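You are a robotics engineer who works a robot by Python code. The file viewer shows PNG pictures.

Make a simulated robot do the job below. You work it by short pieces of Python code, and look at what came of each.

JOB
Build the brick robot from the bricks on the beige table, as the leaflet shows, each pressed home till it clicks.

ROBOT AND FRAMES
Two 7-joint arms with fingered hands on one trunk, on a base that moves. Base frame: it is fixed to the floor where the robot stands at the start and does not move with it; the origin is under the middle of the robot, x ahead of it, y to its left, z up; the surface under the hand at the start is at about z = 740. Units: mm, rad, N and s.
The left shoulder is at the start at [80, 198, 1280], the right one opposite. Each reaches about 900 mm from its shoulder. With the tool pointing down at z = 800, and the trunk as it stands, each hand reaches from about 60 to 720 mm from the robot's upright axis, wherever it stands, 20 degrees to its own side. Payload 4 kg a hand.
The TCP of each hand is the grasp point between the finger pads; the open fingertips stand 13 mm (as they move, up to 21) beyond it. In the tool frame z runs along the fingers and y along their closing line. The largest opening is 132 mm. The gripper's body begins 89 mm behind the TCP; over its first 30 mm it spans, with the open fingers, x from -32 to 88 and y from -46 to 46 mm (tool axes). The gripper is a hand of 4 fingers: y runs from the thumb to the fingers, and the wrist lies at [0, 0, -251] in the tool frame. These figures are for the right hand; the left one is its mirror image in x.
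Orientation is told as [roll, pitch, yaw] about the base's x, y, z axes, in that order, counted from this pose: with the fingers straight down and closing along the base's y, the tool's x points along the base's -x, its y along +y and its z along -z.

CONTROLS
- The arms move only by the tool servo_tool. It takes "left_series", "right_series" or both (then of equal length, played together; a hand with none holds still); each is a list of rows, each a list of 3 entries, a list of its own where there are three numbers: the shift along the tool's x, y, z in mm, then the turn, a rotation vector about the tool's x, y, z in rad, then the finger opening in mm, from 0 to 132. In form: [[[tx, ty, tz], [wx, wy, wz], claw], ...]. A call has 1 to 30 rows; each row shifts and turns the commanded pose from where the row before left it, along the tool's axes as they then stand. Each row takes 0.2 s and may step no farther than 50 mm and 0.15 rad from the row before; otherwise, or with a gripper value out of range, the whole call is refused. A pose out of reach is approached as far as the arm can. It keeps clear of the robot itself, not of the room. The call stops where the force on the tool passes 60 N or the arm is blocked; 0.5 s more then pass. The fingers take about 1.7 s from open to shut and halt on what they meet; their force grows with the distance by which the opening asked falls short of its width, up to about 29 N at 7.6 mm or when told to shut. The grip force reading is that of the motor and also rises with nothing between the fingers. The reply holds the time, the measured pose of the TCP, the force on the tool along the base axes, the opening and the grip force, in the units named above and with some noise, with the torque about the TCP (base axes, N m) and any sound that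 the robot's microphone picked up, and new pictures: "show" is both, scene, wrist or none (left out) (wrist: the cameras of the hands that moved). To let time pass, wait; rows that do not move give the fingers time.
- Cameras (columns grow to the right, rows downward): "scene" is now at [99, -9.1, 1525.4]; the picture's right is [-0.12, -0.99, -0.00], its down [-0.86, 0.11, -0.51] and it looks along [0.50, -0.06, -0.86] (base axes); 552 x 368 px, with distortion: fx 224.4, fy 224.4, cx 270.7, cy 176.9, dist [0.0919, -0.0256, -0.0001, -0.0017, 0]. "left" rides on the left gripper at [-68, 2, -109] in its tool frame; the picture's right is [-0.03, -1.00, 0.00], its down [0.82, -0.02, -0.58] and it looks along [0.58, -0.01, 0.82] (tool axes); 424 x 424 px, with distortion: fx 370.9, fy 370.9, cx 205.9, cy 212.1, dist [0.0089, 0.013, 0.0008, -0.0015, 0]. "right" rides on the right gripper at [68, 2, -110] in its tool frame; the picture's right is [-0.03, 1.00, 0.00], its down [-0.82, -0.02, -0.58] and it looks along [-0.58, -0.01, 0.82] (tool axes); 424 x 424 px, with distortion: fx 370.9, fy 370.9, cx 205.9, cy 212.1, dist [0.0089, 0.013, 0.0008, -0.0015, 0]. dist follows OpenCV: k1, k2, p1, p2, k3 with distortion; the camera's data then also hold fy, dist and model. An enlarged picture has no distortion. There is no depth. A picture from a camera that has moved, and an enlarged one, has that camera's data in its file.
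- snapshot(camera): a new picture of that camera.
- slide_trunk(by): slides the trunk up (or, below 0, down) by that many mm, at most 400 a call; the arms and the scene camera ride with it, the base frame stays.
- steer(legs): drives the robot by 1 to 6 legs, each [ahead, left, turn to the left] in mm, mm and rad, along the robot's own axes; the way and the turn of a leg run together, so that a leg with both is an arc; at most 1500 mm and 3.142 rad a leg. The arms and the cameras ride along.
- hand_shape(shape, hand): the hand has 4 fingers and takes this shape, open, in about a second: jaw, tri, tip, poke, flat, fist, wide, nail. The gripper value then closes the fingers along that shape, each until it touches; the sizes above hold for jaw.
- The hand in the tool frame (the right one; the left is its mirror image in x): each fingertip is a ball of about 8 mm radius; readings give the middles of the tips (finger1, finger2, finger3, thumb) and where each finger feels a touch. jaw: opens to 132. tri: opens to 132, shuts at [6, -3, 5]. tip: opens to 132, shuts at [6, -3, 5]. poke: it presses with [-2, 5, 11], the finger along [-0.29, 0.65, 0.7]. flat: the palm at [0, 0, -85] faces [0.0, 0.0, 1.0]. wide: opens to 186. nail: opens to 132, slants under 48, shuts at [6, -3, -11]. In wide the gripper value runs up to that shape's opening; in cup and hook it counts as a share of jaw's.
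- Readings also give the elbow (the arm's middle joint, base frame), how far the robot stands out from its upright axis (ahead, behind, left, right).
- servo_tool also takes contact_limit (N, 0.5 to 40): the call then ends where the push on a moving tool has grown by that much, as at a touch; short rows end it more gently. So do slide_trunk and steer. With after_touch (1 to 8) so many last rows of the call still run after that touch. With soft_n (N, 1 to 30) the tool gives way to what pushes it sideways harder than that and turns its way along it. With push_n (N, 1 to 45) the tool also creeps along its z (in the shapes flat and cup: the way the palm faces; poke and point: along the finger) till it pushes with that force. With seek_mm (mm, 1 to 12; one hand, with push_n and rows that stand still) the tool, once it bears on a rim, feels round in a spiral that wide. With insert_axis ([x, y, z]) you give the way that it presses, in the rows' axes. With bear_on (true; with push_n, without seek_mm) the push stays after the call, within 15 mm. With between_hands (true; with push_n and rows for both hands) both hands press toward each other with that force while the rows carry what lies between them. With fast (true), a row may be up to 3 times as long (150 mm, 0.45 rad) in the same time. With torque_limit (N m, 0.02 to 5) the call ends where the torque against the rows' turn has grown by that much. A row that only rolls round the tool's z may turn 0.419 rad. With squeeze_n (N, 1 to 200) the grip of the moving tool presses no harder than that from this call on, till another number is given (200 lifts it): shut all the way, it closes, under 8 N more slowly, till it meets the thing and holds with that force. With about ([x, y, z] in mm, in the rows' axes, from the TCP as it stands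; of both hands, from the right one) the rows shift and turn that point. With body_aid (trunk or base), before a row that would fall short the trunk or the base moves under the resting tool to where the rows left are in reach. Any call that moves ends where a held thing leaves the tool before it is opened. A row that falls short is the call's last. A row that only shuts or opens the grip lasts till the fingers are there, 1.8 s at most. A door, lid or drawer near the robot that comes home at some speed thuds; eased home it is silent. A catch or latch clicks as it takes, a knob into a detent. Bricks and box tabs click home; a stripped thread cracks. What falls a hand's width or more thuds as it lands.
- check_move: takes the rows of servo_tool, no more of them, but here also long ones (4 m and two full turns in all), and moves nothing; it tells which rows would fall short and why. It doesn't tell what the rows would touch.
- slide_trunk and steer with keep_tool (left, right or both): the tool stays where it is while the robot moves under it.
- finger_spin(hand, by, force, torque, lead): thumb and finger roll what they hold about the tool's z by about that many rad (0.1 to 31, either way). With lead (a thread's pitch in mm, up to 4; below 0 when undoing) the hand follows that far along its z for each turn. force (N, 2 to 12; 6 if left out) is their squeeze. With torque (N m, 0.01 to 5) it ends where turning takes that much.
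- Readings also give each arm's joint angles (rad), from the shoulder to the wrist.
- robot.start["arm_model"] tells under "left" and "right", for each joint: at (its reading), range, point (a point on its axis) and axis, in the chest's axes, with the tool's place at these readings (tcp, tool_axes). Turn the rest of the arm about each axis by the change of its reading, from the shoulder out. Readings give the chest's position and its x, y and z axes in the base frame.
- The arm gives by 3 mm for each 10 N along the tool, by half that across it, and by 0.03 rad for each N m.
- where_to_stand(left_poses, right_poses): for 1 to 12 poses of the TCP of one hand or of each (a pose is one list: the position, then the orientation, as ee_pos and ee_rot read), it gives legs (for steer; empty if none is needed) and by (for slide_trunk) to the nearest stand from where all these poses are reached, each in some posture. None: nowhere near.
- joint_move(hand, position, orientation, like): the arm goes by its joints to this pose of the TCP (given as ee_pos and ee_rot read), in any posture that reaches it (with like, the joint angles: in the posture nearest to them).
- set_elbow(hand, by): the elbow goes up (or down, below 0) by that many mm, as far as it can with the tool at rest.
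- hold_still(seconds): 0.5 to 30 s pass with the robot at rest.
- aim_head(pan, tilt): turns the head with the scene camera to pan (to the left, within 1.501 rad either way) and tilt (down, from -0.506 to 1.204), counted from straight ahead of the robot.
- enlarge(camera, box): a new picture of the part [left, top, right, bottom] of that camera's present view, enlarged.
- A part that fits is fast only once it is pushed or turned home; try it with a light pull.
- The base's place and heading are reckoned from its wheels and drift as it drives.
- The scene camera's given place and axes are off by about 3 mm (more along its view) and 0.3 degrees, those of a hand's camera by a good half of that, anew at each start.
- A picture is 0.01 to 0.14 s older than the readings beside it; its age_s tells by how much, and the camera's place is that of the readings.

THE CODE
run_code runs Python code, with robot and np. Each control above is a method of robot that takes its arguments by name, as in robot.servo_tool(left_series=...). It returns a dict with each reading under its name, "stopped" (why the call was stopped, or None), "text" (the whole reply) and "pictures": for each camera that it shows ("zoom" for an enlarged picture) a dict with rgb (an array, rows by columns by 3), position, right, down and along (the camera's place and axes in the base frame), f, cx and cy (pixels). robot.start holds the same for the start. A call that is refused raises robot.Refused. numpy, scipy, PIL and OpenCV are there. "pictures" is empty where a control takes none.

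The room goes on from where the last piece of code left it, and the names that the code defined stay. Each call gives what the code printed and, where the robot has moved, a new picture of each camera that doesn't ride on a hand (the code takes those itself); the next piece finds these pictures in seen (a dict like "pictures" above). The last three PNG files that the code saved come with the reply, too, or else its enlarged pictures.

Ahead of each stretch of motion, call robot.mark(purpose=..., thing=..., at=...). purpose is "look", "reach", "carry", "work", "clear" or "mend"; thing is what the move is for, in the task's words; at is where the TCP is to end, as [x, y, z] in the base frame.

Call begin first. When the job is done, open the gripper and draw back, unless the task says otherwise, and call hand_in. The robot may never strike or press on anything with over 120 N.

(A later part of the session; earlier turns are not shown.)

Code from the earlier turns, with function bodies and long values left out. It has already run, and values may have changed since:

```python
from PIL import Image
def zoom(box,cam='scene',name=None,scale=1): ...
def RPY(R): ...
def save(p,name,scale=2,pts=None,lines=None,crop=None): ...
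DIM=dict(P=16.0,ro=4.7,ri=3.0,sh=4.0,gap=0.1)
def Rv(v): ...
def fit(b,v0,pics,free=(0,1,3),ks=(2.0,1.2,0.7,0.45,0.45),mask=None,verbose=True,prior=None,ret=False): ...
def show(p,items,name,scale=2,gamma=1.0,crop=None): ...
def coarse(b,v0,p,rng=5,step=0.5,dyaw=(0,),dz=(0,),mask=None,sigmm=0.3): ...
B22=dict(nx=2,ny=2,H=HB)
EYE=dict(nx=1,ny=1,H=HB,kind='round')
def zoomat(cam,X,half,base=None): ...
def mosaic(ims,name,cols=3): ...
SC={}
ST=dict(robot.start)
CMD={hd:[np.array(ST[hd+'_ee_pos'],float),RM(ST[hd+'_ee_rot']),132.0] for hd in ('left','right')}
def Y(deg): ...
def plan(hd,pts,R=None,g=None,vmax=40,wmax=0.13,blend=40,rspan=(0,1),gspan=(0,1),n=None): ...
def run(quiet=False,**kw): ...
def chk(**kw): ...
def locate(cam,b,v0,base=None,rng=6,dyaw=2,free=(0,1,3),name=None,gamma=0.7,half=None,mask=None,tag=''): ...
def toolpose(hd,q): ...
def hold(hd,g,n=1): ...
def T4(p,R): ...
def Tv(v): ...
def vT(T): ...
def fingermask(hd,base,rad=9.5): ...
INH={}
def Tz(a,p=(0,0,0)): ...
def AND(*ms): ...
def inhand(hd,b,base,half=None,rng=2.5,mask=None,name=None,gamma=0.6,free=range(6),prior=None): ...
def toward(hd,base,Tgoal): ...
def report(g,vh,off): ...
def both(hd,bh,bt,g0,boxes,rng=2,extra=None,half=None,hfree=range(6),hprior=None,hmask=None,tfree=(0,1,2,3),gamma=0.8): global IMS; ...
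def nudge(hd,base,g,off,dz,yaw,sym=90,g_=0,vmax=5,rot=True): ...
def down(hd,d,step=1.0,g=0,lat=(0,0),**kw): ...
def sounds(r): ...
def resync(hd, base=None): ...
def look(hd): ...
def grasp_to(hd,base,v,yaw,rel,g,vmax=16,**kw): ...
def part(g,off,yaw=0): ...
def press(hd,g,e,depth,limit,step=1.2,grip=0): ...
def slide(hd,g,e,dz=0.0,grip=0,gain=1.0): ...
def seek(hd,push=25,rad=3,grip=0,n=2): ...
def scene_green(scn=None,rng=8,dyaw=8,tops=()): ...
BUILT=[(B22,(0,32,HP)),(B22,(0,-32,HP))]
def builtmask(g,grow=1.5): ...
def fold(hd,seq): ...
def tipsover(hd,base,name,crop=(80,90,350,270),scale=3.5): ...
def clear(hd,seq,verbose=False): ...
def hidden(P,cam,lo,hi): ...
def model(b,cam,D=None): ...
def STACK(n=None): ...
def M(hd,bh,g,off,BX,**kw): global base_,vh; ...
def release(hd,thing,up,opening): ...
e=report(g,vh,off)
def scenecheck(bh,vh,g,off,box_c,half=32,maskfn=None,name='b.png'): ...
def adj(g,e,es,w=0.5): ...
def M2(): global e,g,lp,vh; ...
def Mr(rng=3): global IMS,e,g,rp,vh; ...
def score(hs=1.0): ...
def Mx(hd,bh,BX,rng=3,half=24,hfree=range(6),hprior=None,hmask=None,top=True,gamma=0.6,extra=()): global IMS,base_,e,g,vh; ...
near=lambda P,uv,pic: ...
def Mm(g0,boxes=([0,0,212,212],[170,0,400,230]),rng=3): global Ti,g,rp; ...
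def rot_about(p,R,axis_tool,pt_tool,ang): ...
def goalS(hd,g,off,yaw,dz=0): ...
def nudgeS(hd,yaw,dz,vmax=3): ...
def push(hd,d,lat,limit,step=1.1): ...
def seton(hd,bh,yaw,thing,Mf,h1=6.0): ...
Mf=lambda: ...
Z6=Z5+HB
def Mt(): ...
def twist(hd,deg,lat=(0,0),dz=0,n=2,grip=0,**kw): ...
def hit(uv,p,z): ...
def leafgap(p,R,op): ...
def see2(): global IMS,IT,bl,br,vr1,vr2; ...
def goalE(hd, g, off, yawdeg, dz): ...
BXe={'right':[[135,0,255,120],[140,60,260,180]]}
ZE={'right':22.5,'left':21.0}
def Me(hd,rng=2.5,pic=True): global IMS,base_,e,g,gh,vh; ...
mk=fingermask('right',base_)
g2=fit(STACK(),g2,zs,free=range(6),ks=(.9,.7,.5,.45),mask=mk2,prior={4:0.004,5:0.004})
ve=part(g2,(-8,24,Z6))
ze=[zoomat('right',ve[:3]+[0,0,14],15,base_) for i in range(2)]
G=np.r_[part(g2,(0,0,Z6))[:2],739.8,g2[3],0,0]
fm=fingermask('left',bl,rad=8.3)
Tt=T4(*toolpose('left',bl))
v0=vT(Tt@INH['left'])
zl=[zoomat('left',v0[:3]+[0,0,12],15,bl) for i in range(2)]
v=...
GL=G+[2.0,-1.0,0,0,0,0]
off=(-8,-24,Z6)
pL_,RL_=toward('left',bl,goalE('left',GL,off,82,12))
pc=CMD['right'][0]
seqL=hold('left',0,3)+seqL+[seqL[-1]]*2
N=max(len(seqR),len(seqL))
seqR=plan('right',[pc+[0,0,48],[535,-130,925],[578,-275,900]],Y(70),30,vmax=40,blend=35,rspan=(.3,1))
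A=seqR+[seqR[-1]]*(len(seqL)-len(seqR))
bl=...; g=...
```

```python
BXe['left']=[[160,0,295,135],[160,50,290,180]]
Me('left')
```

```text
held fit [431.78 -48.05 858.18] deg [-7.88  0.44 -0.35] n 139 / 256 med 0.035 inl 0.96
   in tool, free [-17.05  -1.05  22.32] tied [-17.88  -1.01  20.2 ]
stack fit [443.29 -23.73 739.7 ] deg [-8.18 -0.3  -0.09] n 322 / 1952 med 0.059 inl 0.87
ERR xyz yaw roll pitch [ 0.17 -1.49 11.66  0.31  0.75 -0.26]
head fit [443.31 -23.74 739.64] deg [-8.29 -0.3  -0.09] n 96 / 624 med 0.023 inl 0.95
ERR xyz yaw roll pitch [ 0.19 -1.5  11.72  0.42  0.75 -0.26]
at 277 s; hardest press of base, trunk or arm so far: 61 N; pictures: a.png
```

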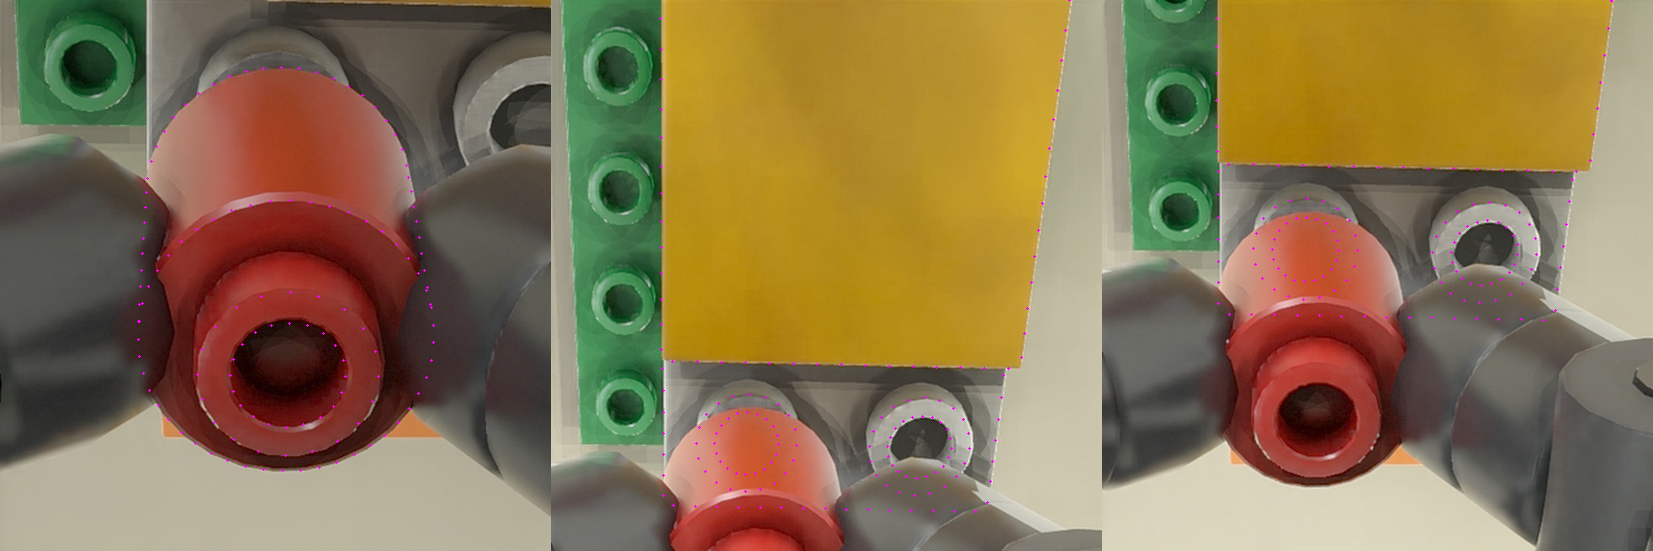

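```python
p,R,_=CMD['left']; q=p-Rv(g)@np.r_[e[:2]*0.8,e[2]-7.0]
r=run(left=plan('left',[q],R,0,vmax=4)); Me('left')
```

```text
left t 278.0 pos [427.5, -61.1, 876.1] rot [-1.2   0.63 81.76] F [0.6, -0.6, 0.4] M [-0.01, 0.0, -0.01] w 13.5 gf 19.8 | cmd-meas [ 0.01 -0.29 -0.89]
   >> None ['left_touch: [[-17.8, 7.6, 4.2], -, -, [-18.7, -7.8, 4.5]]', "left joints allow a turn about the tool's z of: [2.967, -3.142]", 'hardest press of base, trunk or arm so far: 61 N', 'stops so far: 4']
held fit [430.7  -44.59 852.89] deg [-8.18  0.57 -0.59] n 121 / 256 med 0.057 inl 0.95
   in tool, free [-16.9   -1.06  22.75] tied [-17.9   -1.01  20.2 ]
stack fit [442.03 -22.73 739.69] deg [-7.85 -0.2  -0.03] n 297 / 1912 med 0.073 inl 0.90
ERR xyz yaw roll pitch [-0.29  1.42  6.87 -0.34  0.77 -0.56]
head fit [442.08 -22.77 739.5 ] deg [-8.23 -0.2  -0.03] n 71 / 622 med 0.022 inl 1.00
ERR xyz yaw roll pitch [-0.2   1.4   7.06  0.04  0.77 -0.56]
at 278 s; hardest press of base, trunk or arm so far: 61 N; pictures: scene, a.png
```

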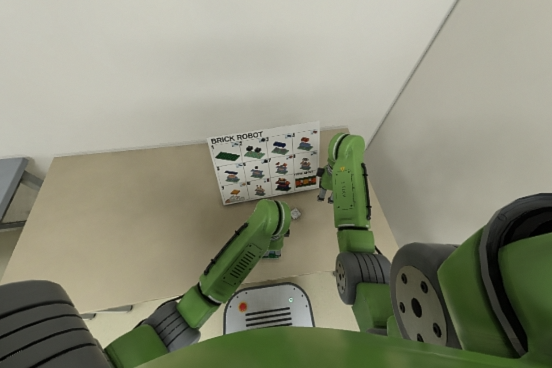

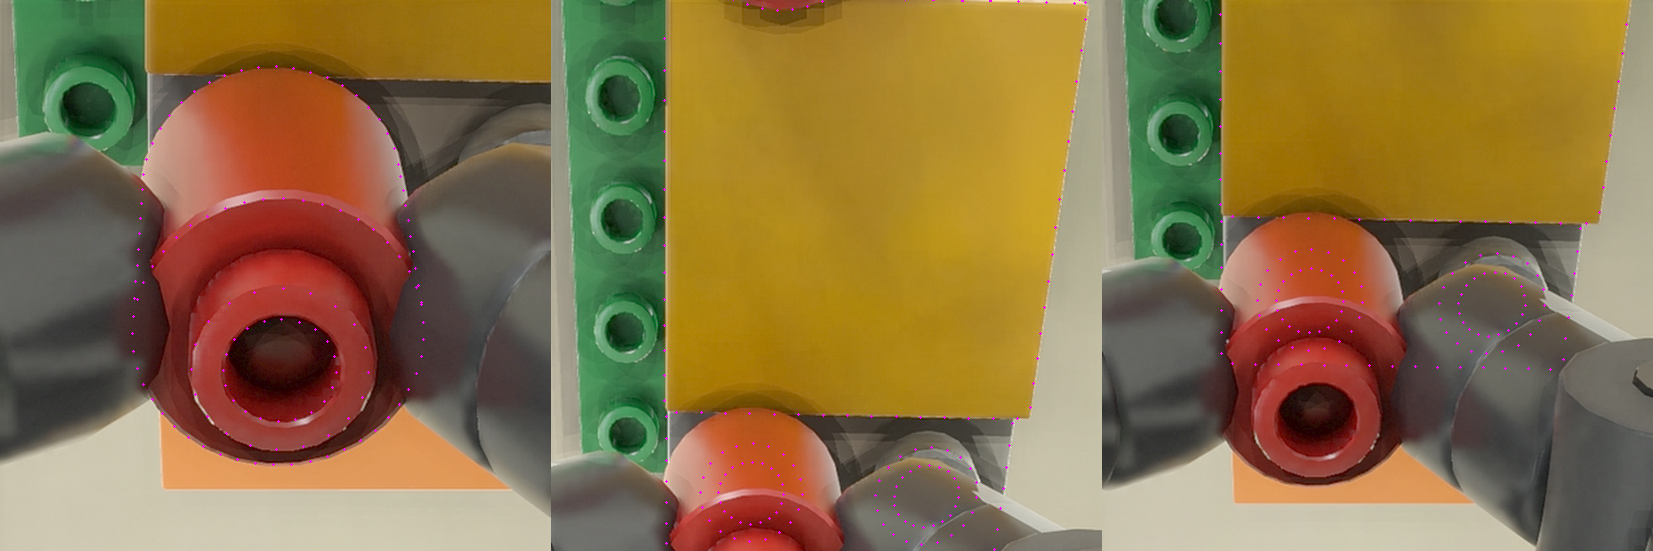

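```python
lat=-(Rv(g)@np.r_[e[:2],0])[:2]*0.95; p,R,_=CMD['left']; q=p+np.r_[lat,0.0]
r=run(left=[(q,R,0),(q,R,0)]); Me('left')
```

```text
left t 278.5 pos [426.1, -62.8, 875.8] rot [-1.26  0.63 81.82] F [0.8, -0.3, 0.1] M [-0.01, -0.01, 0.0] w 13.5 gf 20.0 | cmd-meas [ 1.41  0.06 -0.59]
   >> None ['left_touch: [[-18.0, 7.0, 4.0], -, -, [-17.9, -7.9, 3.7]]', "left joints allow a turn about the tool's z of: [2.967, -3.142]", 'hardest press of base, trunk or arm so far: 61 N', 'stops so far: 4']
held fit [432.3  -46.21 854.61] deg [-7.85  0.58 -0.2 ] n 140 / 256 med 0.035 inl 0.95
   in tool, free [-17.04  -1.04  22.3 ] tied [-17.86  -1.    20.2 ]
stack fit [443.84 -23.12 739.96] deg [-8.17 -0.13  0.02] n 302 / 1938 med 0.062 inl 0.90
ERR xyz yaw roll pitch [-0.25  0.08  7.88  0.32  0.72 -0.22]
head fit [443.85 -23.11 739.99] deg [-8.32 -0.13  0.02] n 80 / 622 med 0.028 inl 0.97
ERR xyz yaw roll pitch [-0.2   0.05  7.86  0.47  0.72 -0.22]
at 279 s; hardest press of base, trunk or arm so far: 61 N; pictures: scene, a.png
```

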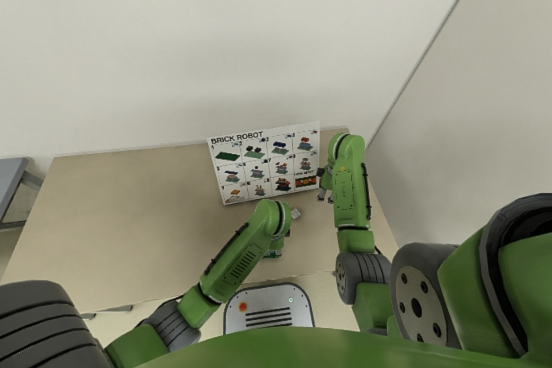

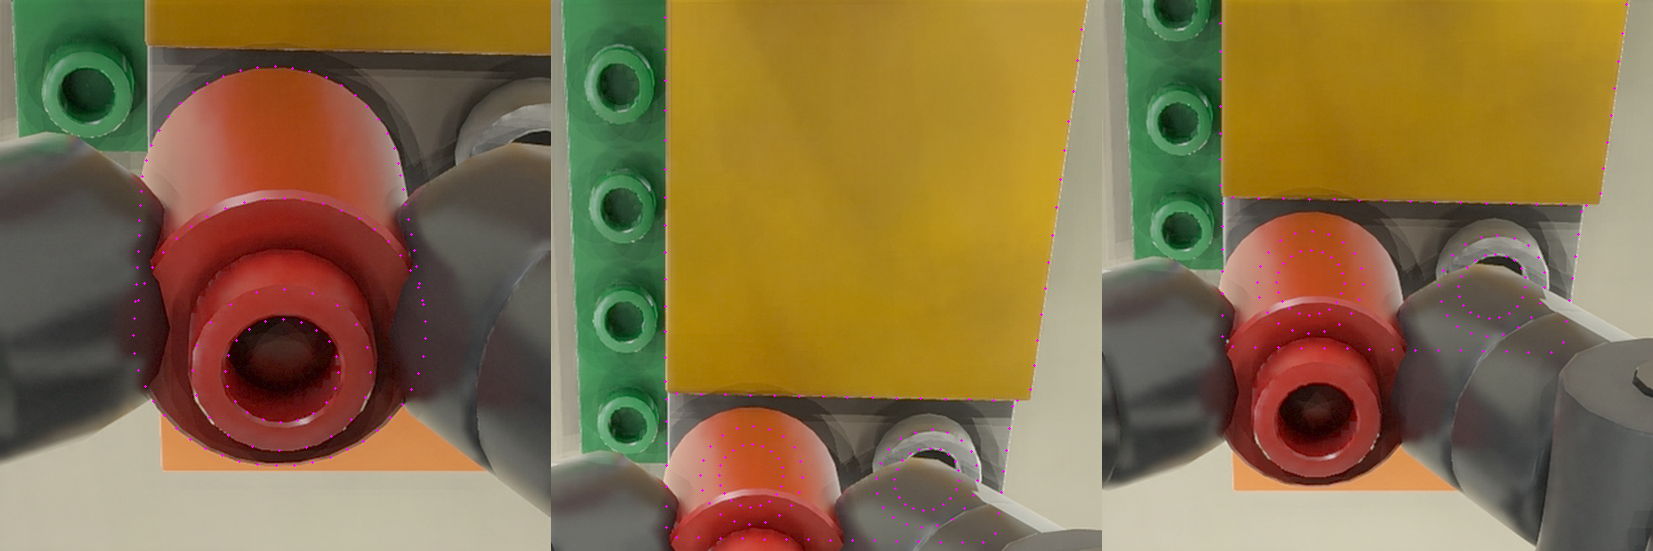

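```python
robot.mark(purpose='work',thing='second red round 1x1 eye',at=(np.array(ST['left_ee_pos'])-[0,0,7.3]).tolist())
lat=(Rv(g)@np.r_[0.1,-0.2,0])[:2]
r=down('left',5.4,step=0.9,lat=lat,contact_limit=3); print(r['left_fingertips']); Me('left')
```

```text
left t 280.5 pos [427.9, -63.8, 870.4] rot [-1.26  0.63 81.88] F [-1.0, 0.8, 2.6] M [0.06, -0.02, 0.0] w 13.6 gf 20.0 | cmd-meas [-0.32  0.85 -0.59]
   >> stopped in row 6 (left hand): the force on the tool changed by as much as was asked; the commanded pose now lies on the row's line, as far along as the tool got ['left_touch: [[-18.0, 7.8, 3.6], -, -, [-17.4, -8.1, 3.3]]', "left joints allow a turn about the tool's z of: [2.967, -3.142]", 'hardest press of base, trunk or arm so far: 61 N', 'stops so far: 4', "stopped in row 6 (left hand): the force on the tool changed by as much as was asked; the commanded pose now lies on the row's line, as far along as the tool got"]
[[-17.8, 12.4, 4.3], [18.0, 5.1, 1.2], [18.1, -4.9, 1.6], [-18.6, -13.1, 4.9]]
held fit [430.99 -46.73 848.82] deg [-8.17  1.88 -0.08] n 128 / 256 med 0.049 inl 0.95
   in tool, free [-17.19  -1.03  22.85] tied [-18.22  -0.98  20.2 ]
stack fit [442.14 -23.49 740.26] deg [-8.25 -0.27  0.01] n 279 / 1904 med 0.063 inl 0.89
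ERR xyz yaw roll pitch [ 0.19 -0.05  2.29  0.09  2.15 -0.08]
head fit [442.16 -23.5  740.2 ] deg [-8.43 -0.27  0.01] n 71 / 622 med 0.021 inl 1.00
ERR xyz yaw roll pitch [ 0.24 -0.08  2.35  0.27  2.15 -0.08]
at 281 s; hardest press of base, trunk or arm so far: 61 N; pictures: scene, a.png
```

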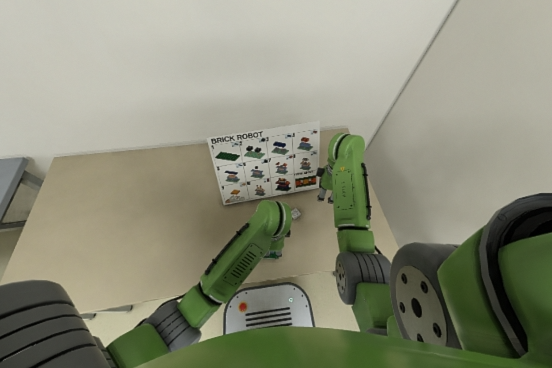

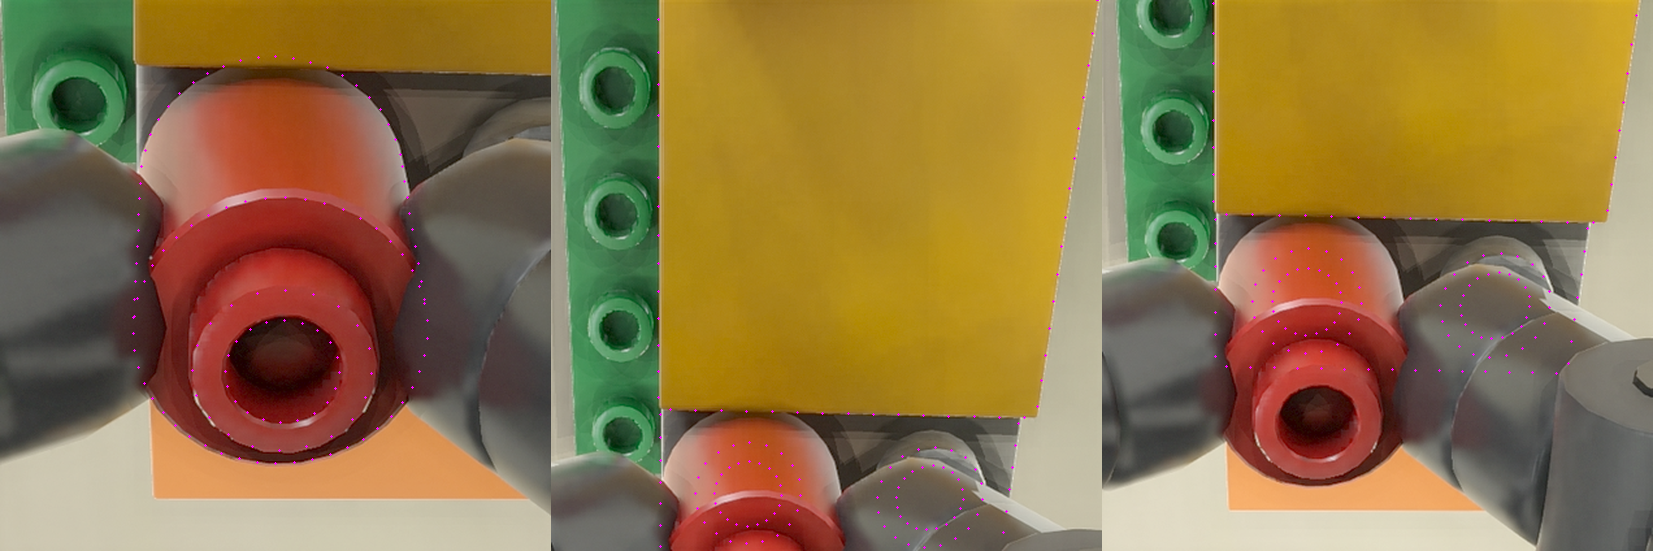

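```python
r=push('left',5.4,(-0.3,0.5),8,step=0.9); print(r['left_fingertips'],r.get('heard')); Me('left')
```

```text
left t 281.9 pos [425.5, -61.8, 869.0] rot [-1.49  0.69 81.82] F [1.4, -1.3, 5.0] M [0.08, -0.04, -0.04] w 13.6 gf 20.2 | cmd-meas [ 2.1 -1.5 -4. ]
   >> None ['left_touch: [[-18.2, 6.2, 4.1], -, -, [-17.7, -8.2, 3.0]]', "left joints allow a turn about the tool's z of: [2.967, -3.142]", 'hardest press of base, trunk or arm so far: 61 N', 'stops so far: 4']
[[-18.3, 12.4, 3.2], [18.0, 5.1, 1.2], [18.1, -4.9, 1.6], [-18.6, -13.1, 4.9]] None
held fit [431.16 -45.31 845.79] deg [-8.25 -1.24 -0.96] n 122 / 256 med 0.057 inl 0.96
   in tool, free [-16.34  -1.28  22.1 ] tied [-17.1   -1.24  20.2 ]
stack fit [442.81 -21.71 739.85] deg [-7.88 -0.08 -0.25] n 270 / 1896 med 0.063 inl 0.89
ERR xyz yaw roll pitch [ 0.09 -0.36 -0.97 -0.37 -1.16 -0.71]
head fit [442.93 -21.75 739.49] deg [-8.45 -0.08 -0.25] n 55 / 622 med 0.034 inl 0.98
ERR xyz yaw roll pitch [ 0.21 -0.42 -0.61  0.19 -1.15 -0.71]
at 282 s; hardest press of base, trunk or arm so far: 61 N; pictures: scene, a.png
```

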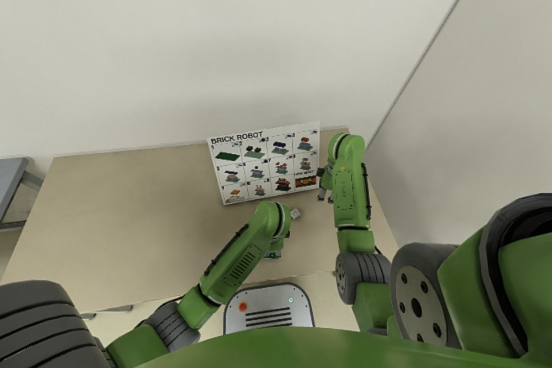

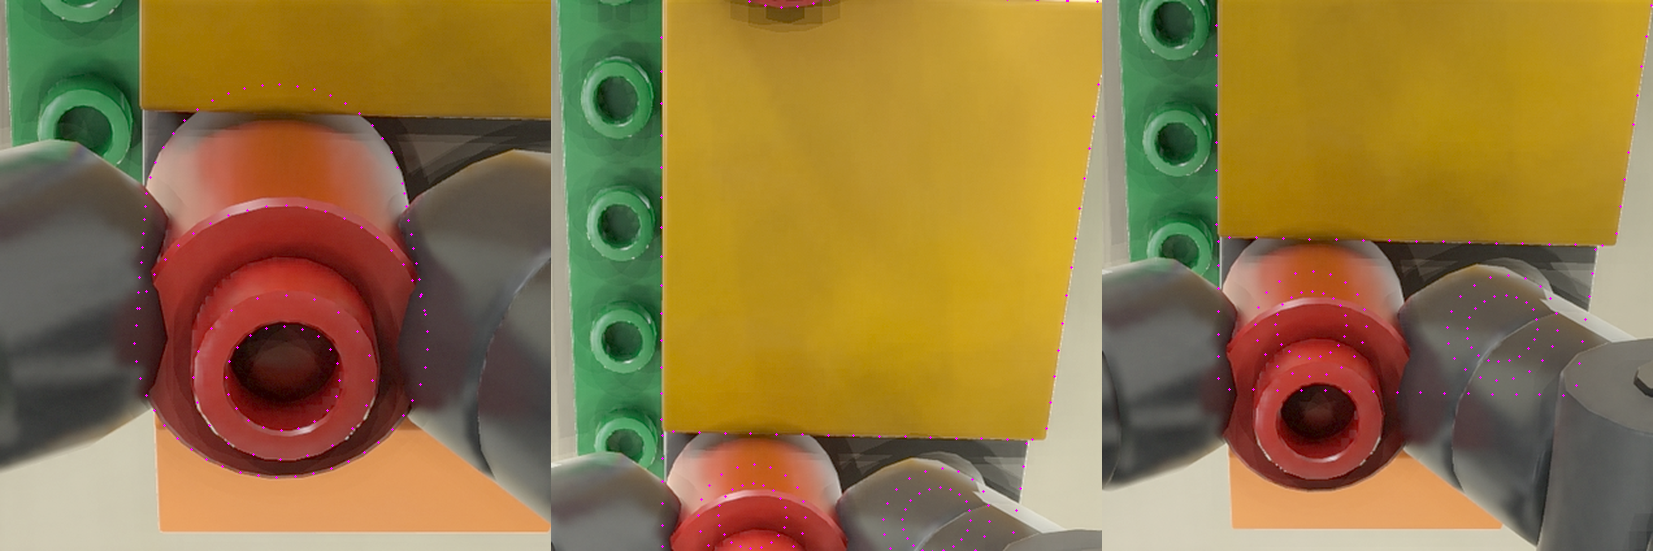

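```python
r=push('left',2.0,(0.3,-0.5),6,step=0.7); print(r['left_fingertips'],r.get('heard')); Me('left')
```

```text
left t 282.8 pos [426.9, -62.5, 865.4] rot [-1.49  0.63 81.82] F [0.0, 0.3, 9.4] M [0.15, -0.06, 0.02] w 13.7 gf 20.2 | cmd-meas [ 1.  -1.3 -2.4]
   >> None ['left_touch: [[-17.7, 6.3, 2.7], -, -, [-17.9, -7.5, 4.2]]', "left joints allow a turn about the tool's z of: [2.967, -3.142]", 'heard: click', 'hardest press of base, trunk or arm so far: 61 N', 'stops so far: 4']
[[-18.3, 12.4, 3.2], [18.0, 5.1, 1.2], [18.1, -4.9, 1.6], [-18.6, -13.1, 4.9]] click
held fit [430.02 -46.53 845.13] deg [-7.88  1.4  -0.17] n 123 / 256 med 0.058 inl 0.94
   in tool, free [-16.93  -1.11  21.94] tied [-17.62  -1.08  20.2 ]
stack fit [441.33 -23.06 739.45] deg [-8.19 -0.13 -0.05] n 282 / 1902 med 0.065 inl 0.89
ERR xyz yaw roll pitch [ 0.16 -0.37 -1.44  0.31  1.52 -0.13]
head fit [441.36 -23.05 739.41] deg [-8.43 -0.13 -0.05] n 65 / 622 med 0.022 inl 1.00
ERR xyz yaw roll pitch [ 0.24 -0.43 -1.39  0.55  1.52 -0.13]
at 283 s; hardest press of base, trunk or arm so far: 61 N; pictures: scene, a.png
```

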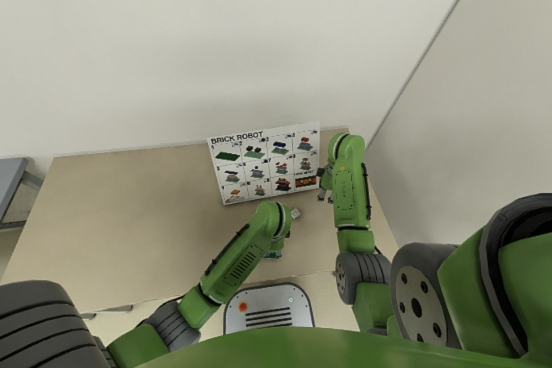

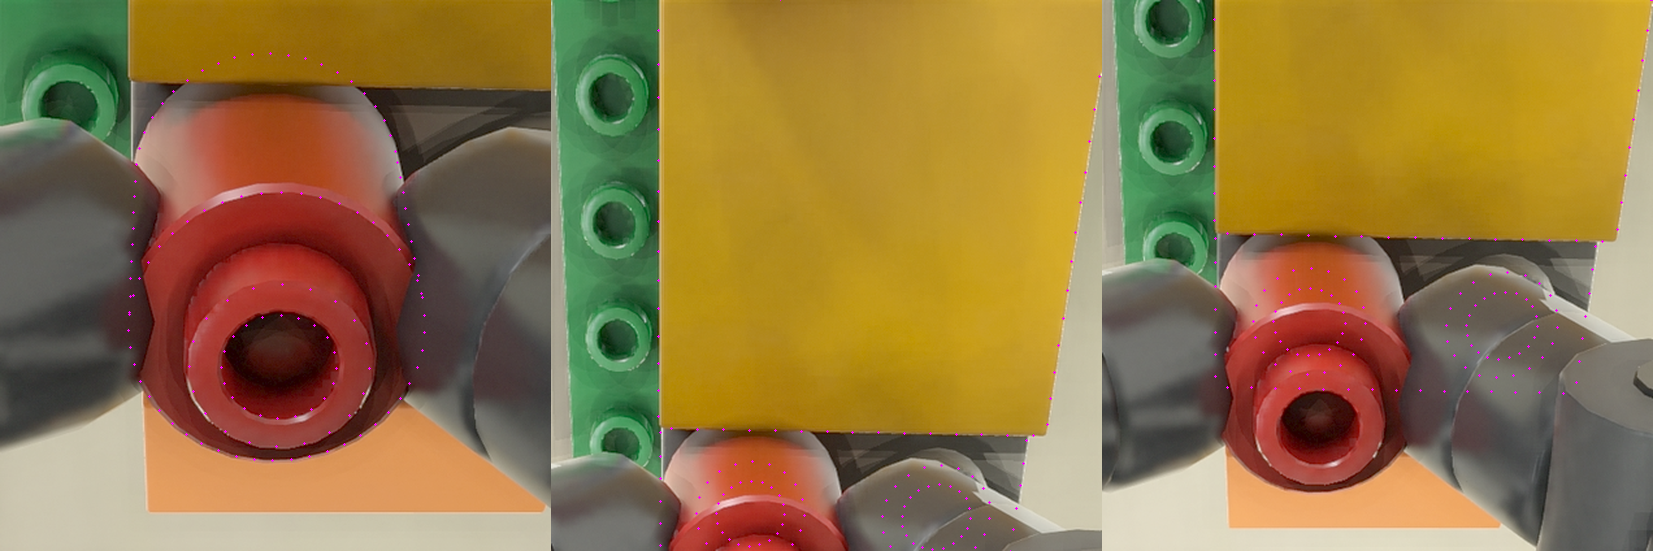

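```python
BUILT.append((EYE,(-8,-24,Z6)))
robot.mark(purpose='clear',thing='second red round 1x1 eye',at=[560,230,910])
p,R,_=CMD['left']; q=p+[-0.3,0.4,3.2]
r=run(left=[(q,R,0),(q+[0,0,.4],R,22),(q+[0,0,2.4],R,30),(q+[0,0,7],R,30)])
print(r.get('left_touch'),r['left_fingertips'])
base_=look('left'); IMS=[]; mk=fingermask('left',base_)
zs=[zoom(b,cam='left') for b in BXe['left']]
g=coarse(STACK(),np.r_[g[:4],0,0],base_,rng=3,step=0.4,dz=(-1,0,1),mask=mk)
g=fit(STACK(),g,zs,free=range(6),ks=(1.2,.9,.7,.5),mask=mk,prior={4:0.004,5:0.004})
ve=part(g,(-8,-24,Z6)); ze=[zoomat('left',ve[:3]+[0,0,14],15,base_) for i in range(2)]
v=fit({**EYE,'bottom':False},ve,ze,free=(0,1,2),ks=(.9,.6,.45,.35,.3),mask=mk); report(g,v,(-8,-24,Z6))
mosaic([show(z,[(STACK(),g)],None,scale=1.3,gamma=.7) for z in zs]+[show(base_,[],None,scale=1.3)],'a.png')
```

```text
left t 284.6 pos [427.7, -61.5, 874.3] rot [-1.2   0.8  81.82] F [-0.1, 0.3, 0.1] M [0.02, 0.04, 0.03] w 30.6 gf 0.2 | cmd-meas [-0.1 -1.9 -1.1]
   >> None ["left joints allow a turn about the tool's z of: [2.967, -3.142]", 'hardest press of base, trunk or arm so far: 61 N', 'stops so far: 4']
None [[-17.9, 23.2, 4.6], [18.0, 22.3, 4.7], [18.0, -22.3, 4.6], [-18.0, -22.9, 4.8]]
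fit [441.78 -22.53 739.91] deg [-8.38 -0.23 -0.22] n 512 / 1944 med 0.074 inl 0.86
fit [430.06 -44.5  848.97] deg [-8.38 -0.23 -0.22] n 174 / 212 med 0.036 inl 0.97
ERR xyz yaw roll pitch [0.02 0.11 0.19 0.   0.   0.  ]
at 285 s; hardest press of base, trunk or arm so far: 61 N; pictures: scene, a.png
```

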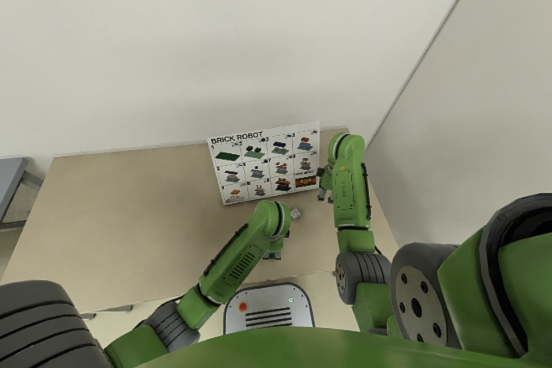

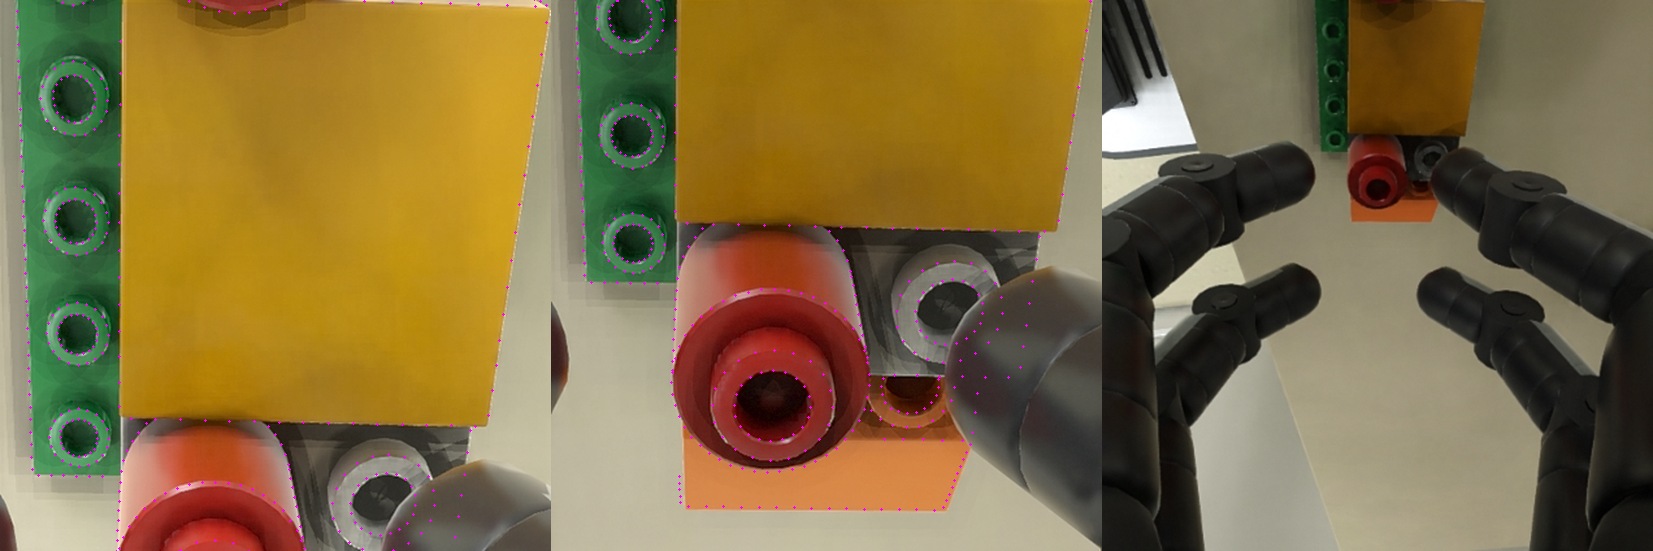

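```python
pc=CMD['left'][0]
seq=plan('left',[pc+[0,0,52],[520,70,928],[555,200,915]],Y(66),90,vmax=40,blend=35,rspan=(.3,1),gspan=(.25,1))
print(min(leafgap(*s) for s in seq))
if clear('left',seq)>30 and chk(left=seq):
    robot.mark(purpose='clear',thing='finished brick robot',at=[555,200,915])
    r=run(left=seq)
    c=np.array([441,-23,800.])
    zS=zoomat('scene',c,85); save(zS,'a.png',scale=2)
    bl=look('left'); zL=zoomat('left',c,90,bl); br=look('right')
    mosaic([show(zL,[],None,scale=2,gamma=.7),show(br,[],None,scale=2,gamma=.7)],'b.png')
```

```text
97.57195299678801
left trunk margin 43 fold 368 ik err 0 q end [ 0.07 -0.47  0.96  1.39  2.22  2.41 -1.41]
check: every row is in reach
left t 287.3 pos [552.2, 201.5, 915.4] rot [ 0.    0.17 66.12] F [-0.3, -0.7, 0.4] M [-0.03, 0.01, 0.0] w 85.6 gf 0.1 | cmd-meas [ 2.8 -1.5 -0.4]
   >> None ["left joints allow a turn about the tool's z of: [1.745, -4.712]", 'hardest press of base, trunk or arm so far: 61 N', 'stops so far: 4']
at 287 s; hardest press of base, trunk or arm so far: 61 N; pictures: scene, a.png, b.png
```

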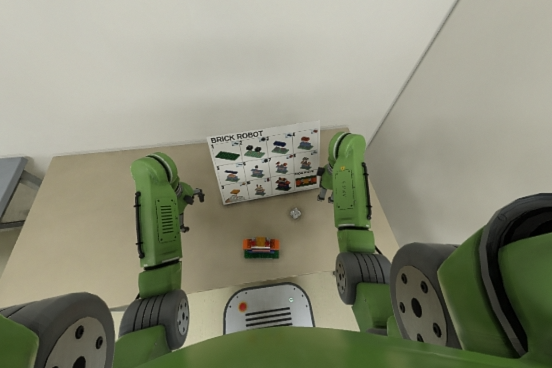

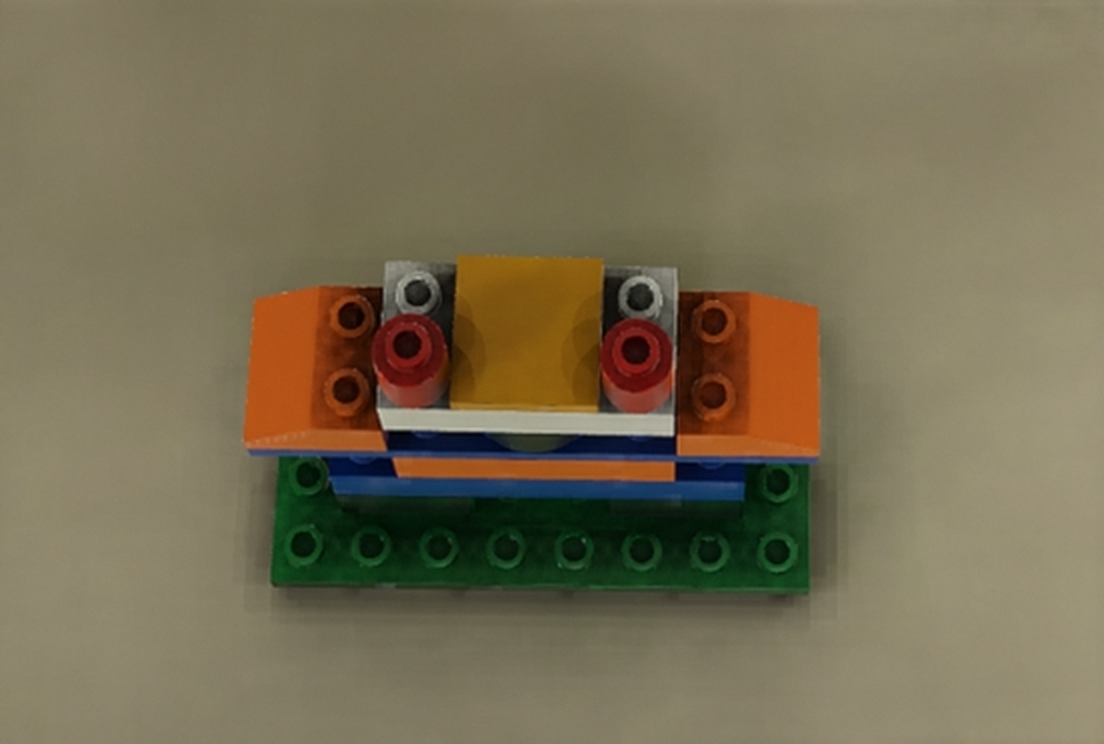

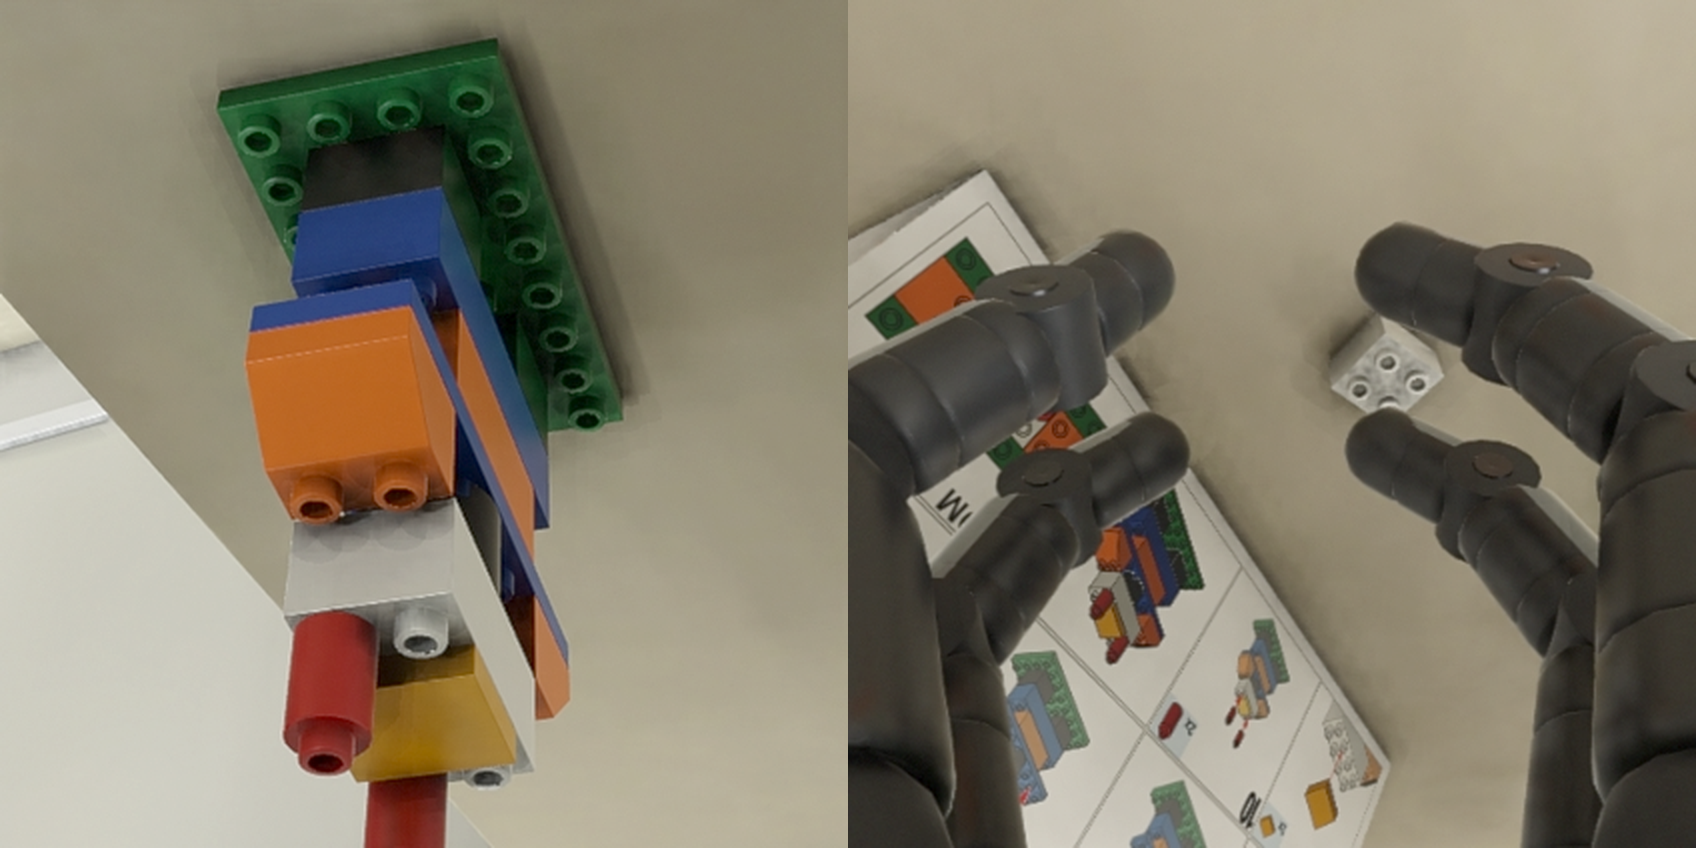

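```python
zs=[zoomat('left',np.array([441,-23,z])+[6,35,0],48,bl) for z in (765,805,845)]
gF=fit(STACK(),np.r_[g[:4],0,0],zs,free=(0,1,2,3),ks=(3,2,1.4,1)); gF=fit(STACK(),gF,zs,free=range(6),ks=(1.2,.9,.7,.5))
print(BUILT)
mosaic([Image.fromarray((255*(z['rgb']/255.)**.65).astype(np.uint8)).resize((636,636),Image.LANCZOS).rotate(180) for z in zs],'a.png')
z1=zoom([205,118,325,168]); z2=zoom([208,155,328,208])
mosaic([Image.fromarray(z['rgb']).resize((int(z['rgb'].shape[1]*2.4),int(z['rgb'].shape[0]*2.4)),Image.LANCZOS) for z in (z1,z2)],'b.png',cols=1)
IMS=[]; vw=locate('scene',B22,SC['w22'],rng=5,dyaw=4); print(SC['w22'])
```

```text
fit [440.64 -22.63 740.11] deg [-8.15  0.    0.  ] n 2684 / 5139 med 0.095 inl 0.79
fit [440.72 -22.48 740.35] deg [-8.12 -0.1   0.01] n 2290 / 5136 med 0.064 inl 0.90
[({'nx': 2, 'ny': 2, 'H': 19.2}, (0, 32, 6.4)), ({'nx': 2, 'ny': 2, 'H': 19.2}, (0, -32, 6.4)), ({'nx': 2, 'ny': 6, 'H': 19.2}, (0, 0, 25.6)), ({'nx': 2, 'ny': 4, 'H': 19.2}, (0, 0, 44.8)), ({'nx': 2, 'ny': 8, 'H': 6.4}, (0, 0, 64.0)), ({'nx': 2, 'ny': 2, 'H': 19.2, 'kind': 'round'}, (0, 0, 70.4)), ({'nx': 2, 'ny': 2, 'H': 19.2, 'kind': 'slope', 'studs': [(-8, -8), (-8, 8)], 'hl': 6.4}, (0, -48, 70.4), -1.5707963267948966), ({'nx': 2, 'ny': 2, 'H': 19.2, 'kind': 'slope', 'studs': [(-8, -8), (-8, 8)], 'hl': 6.4}, (0, 48, 70.4), 1.5707963267948966), ({'nx': 2, 'ny': 4, 'H': 19.2}, (0, 0, 89.60000000000001)), ({'nx': 2, 'ny': 2, 'H': 6.4, 'studs': []}, (0, 0, 108.80000000000001)), ({'nx': 1, 'ny': 1, 'H': 19.2, 'kind': 'round'}, (-8, 24, 108.80000000000001)), ({'nx': 1, 'ny': 1, 'H': 19.2, 'kind': 'round'}, (-8, -24, 108.80000000000001))]
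scene  fit [ 562.39 -171.26  743.  ] deg [31.08  0.    0.  ] n 226 / 277 med 0.059 inl 1.00
[ 562.28 -172.55  743.      0.54    0.      0.  ]
at 287 s; hardest press of base, trunk or arm so far: 61 N; pictures: a.png, b.png
```

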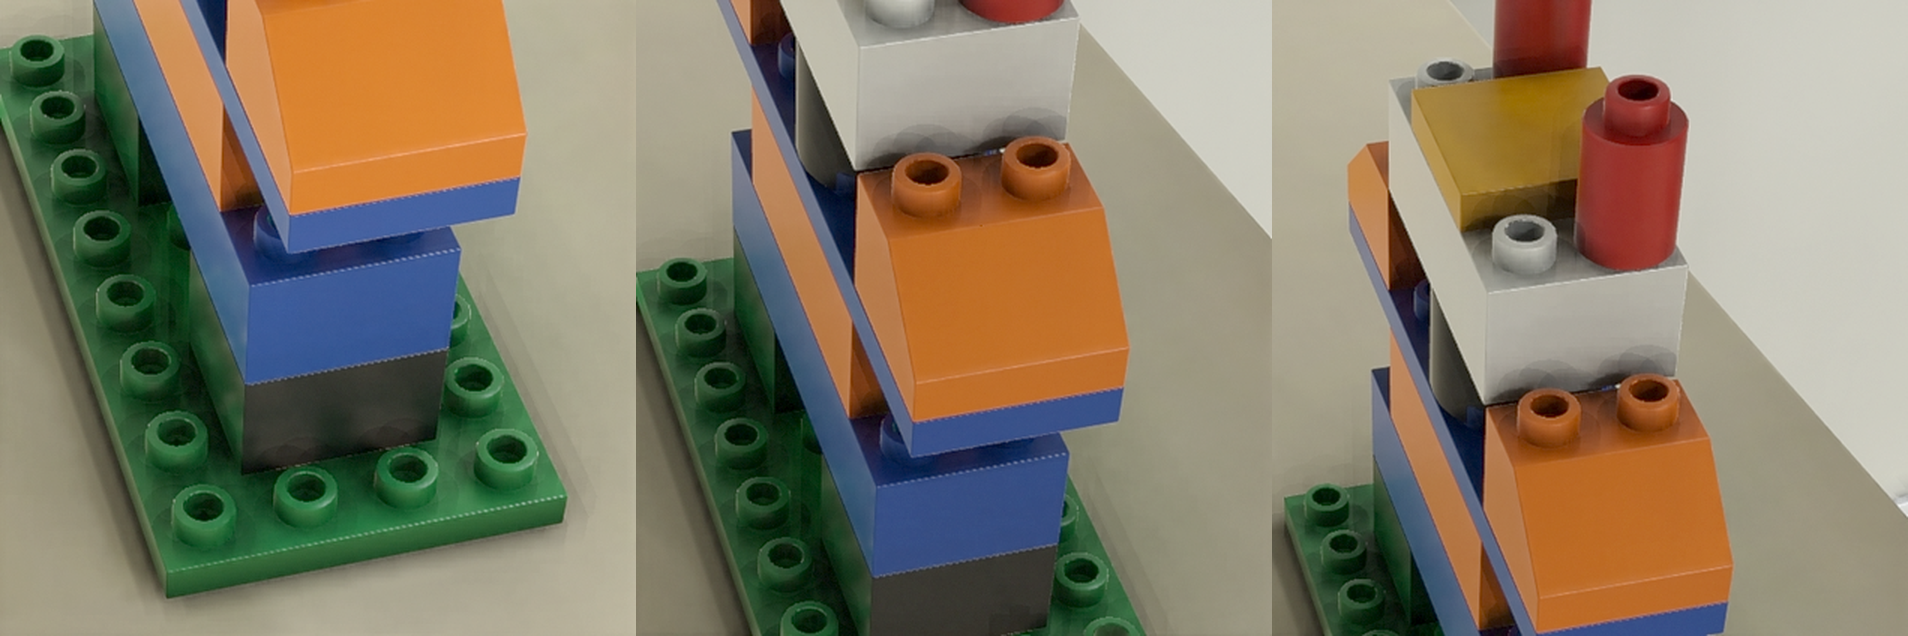

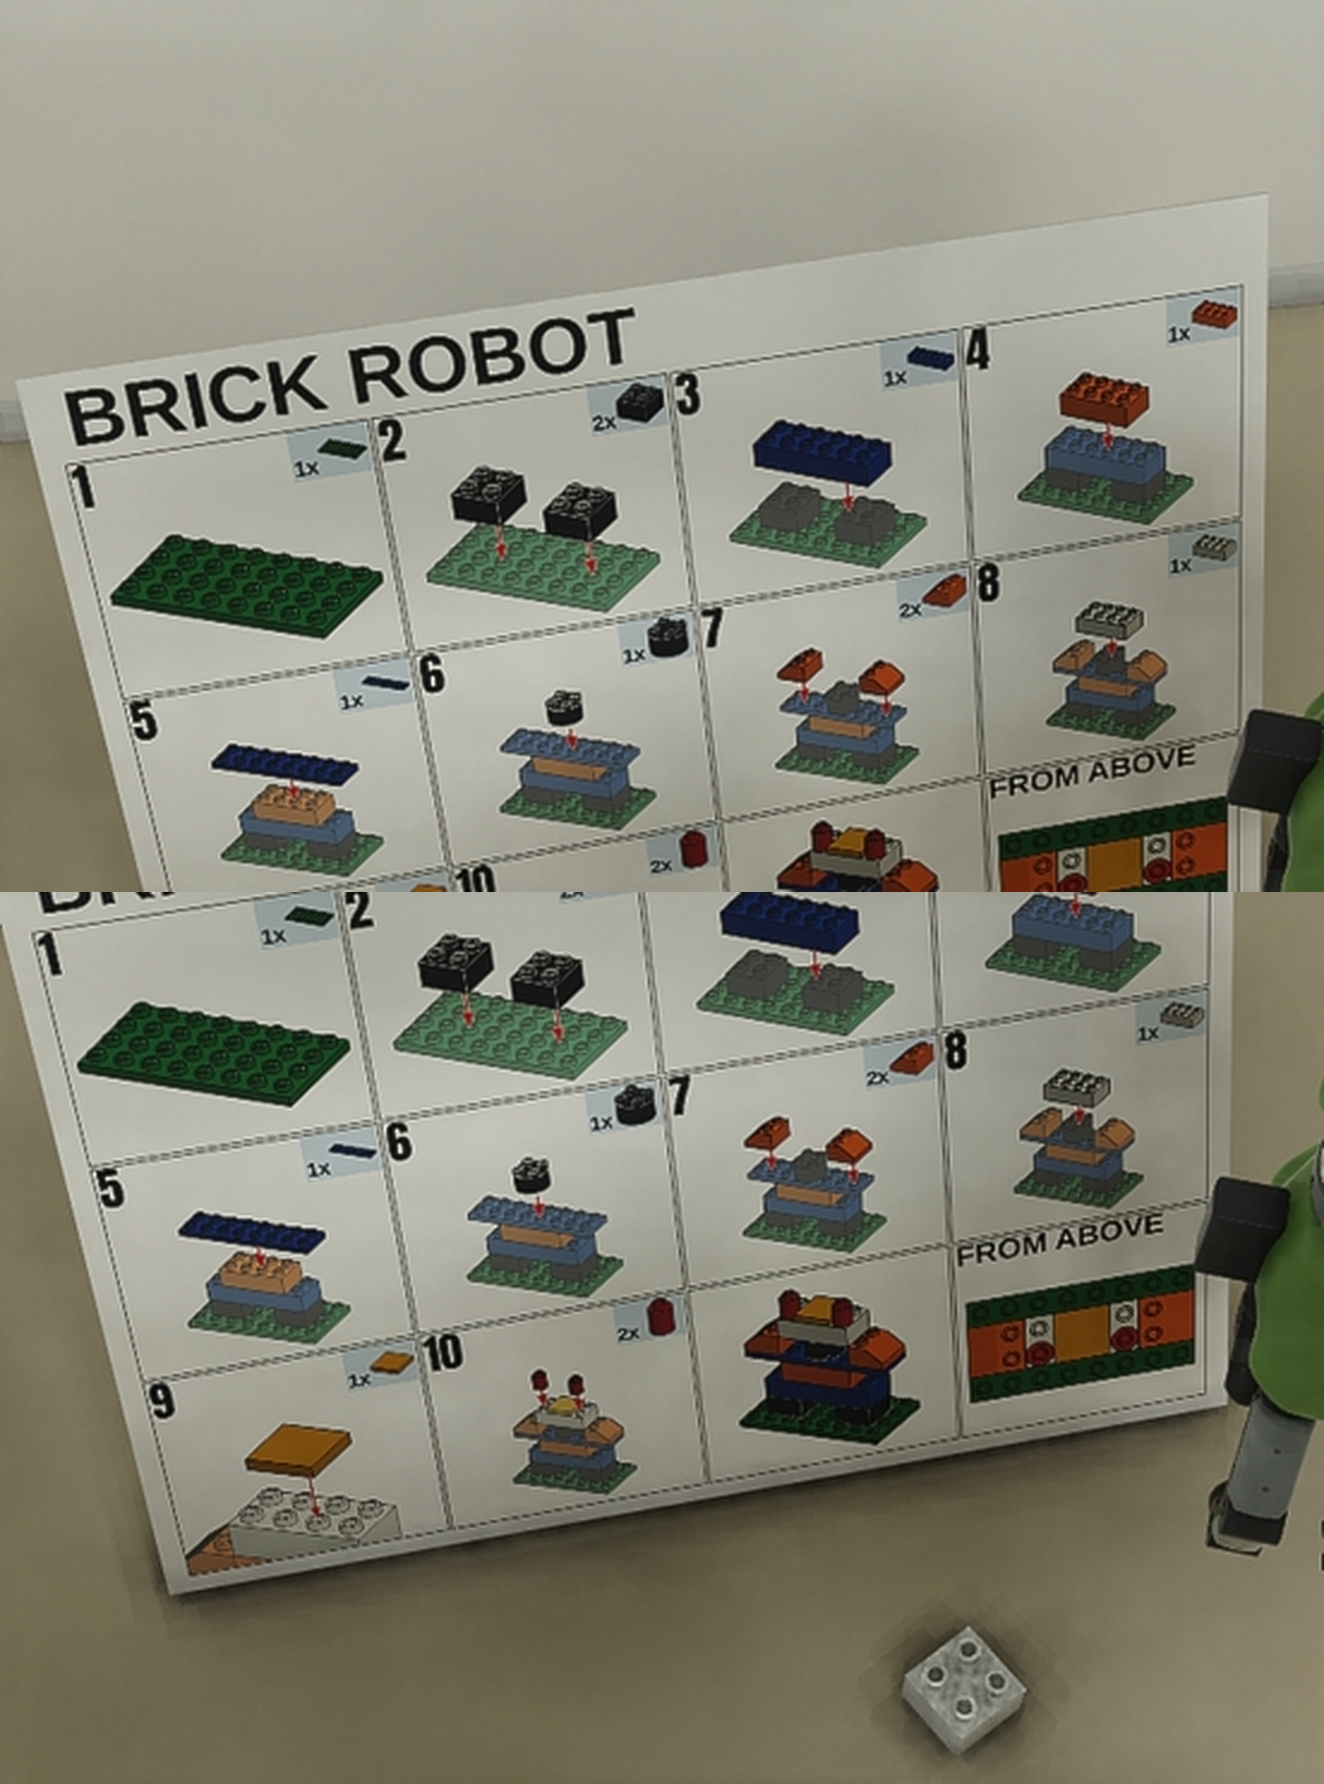

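Request:
hand_in()

```text
Handed in.
```

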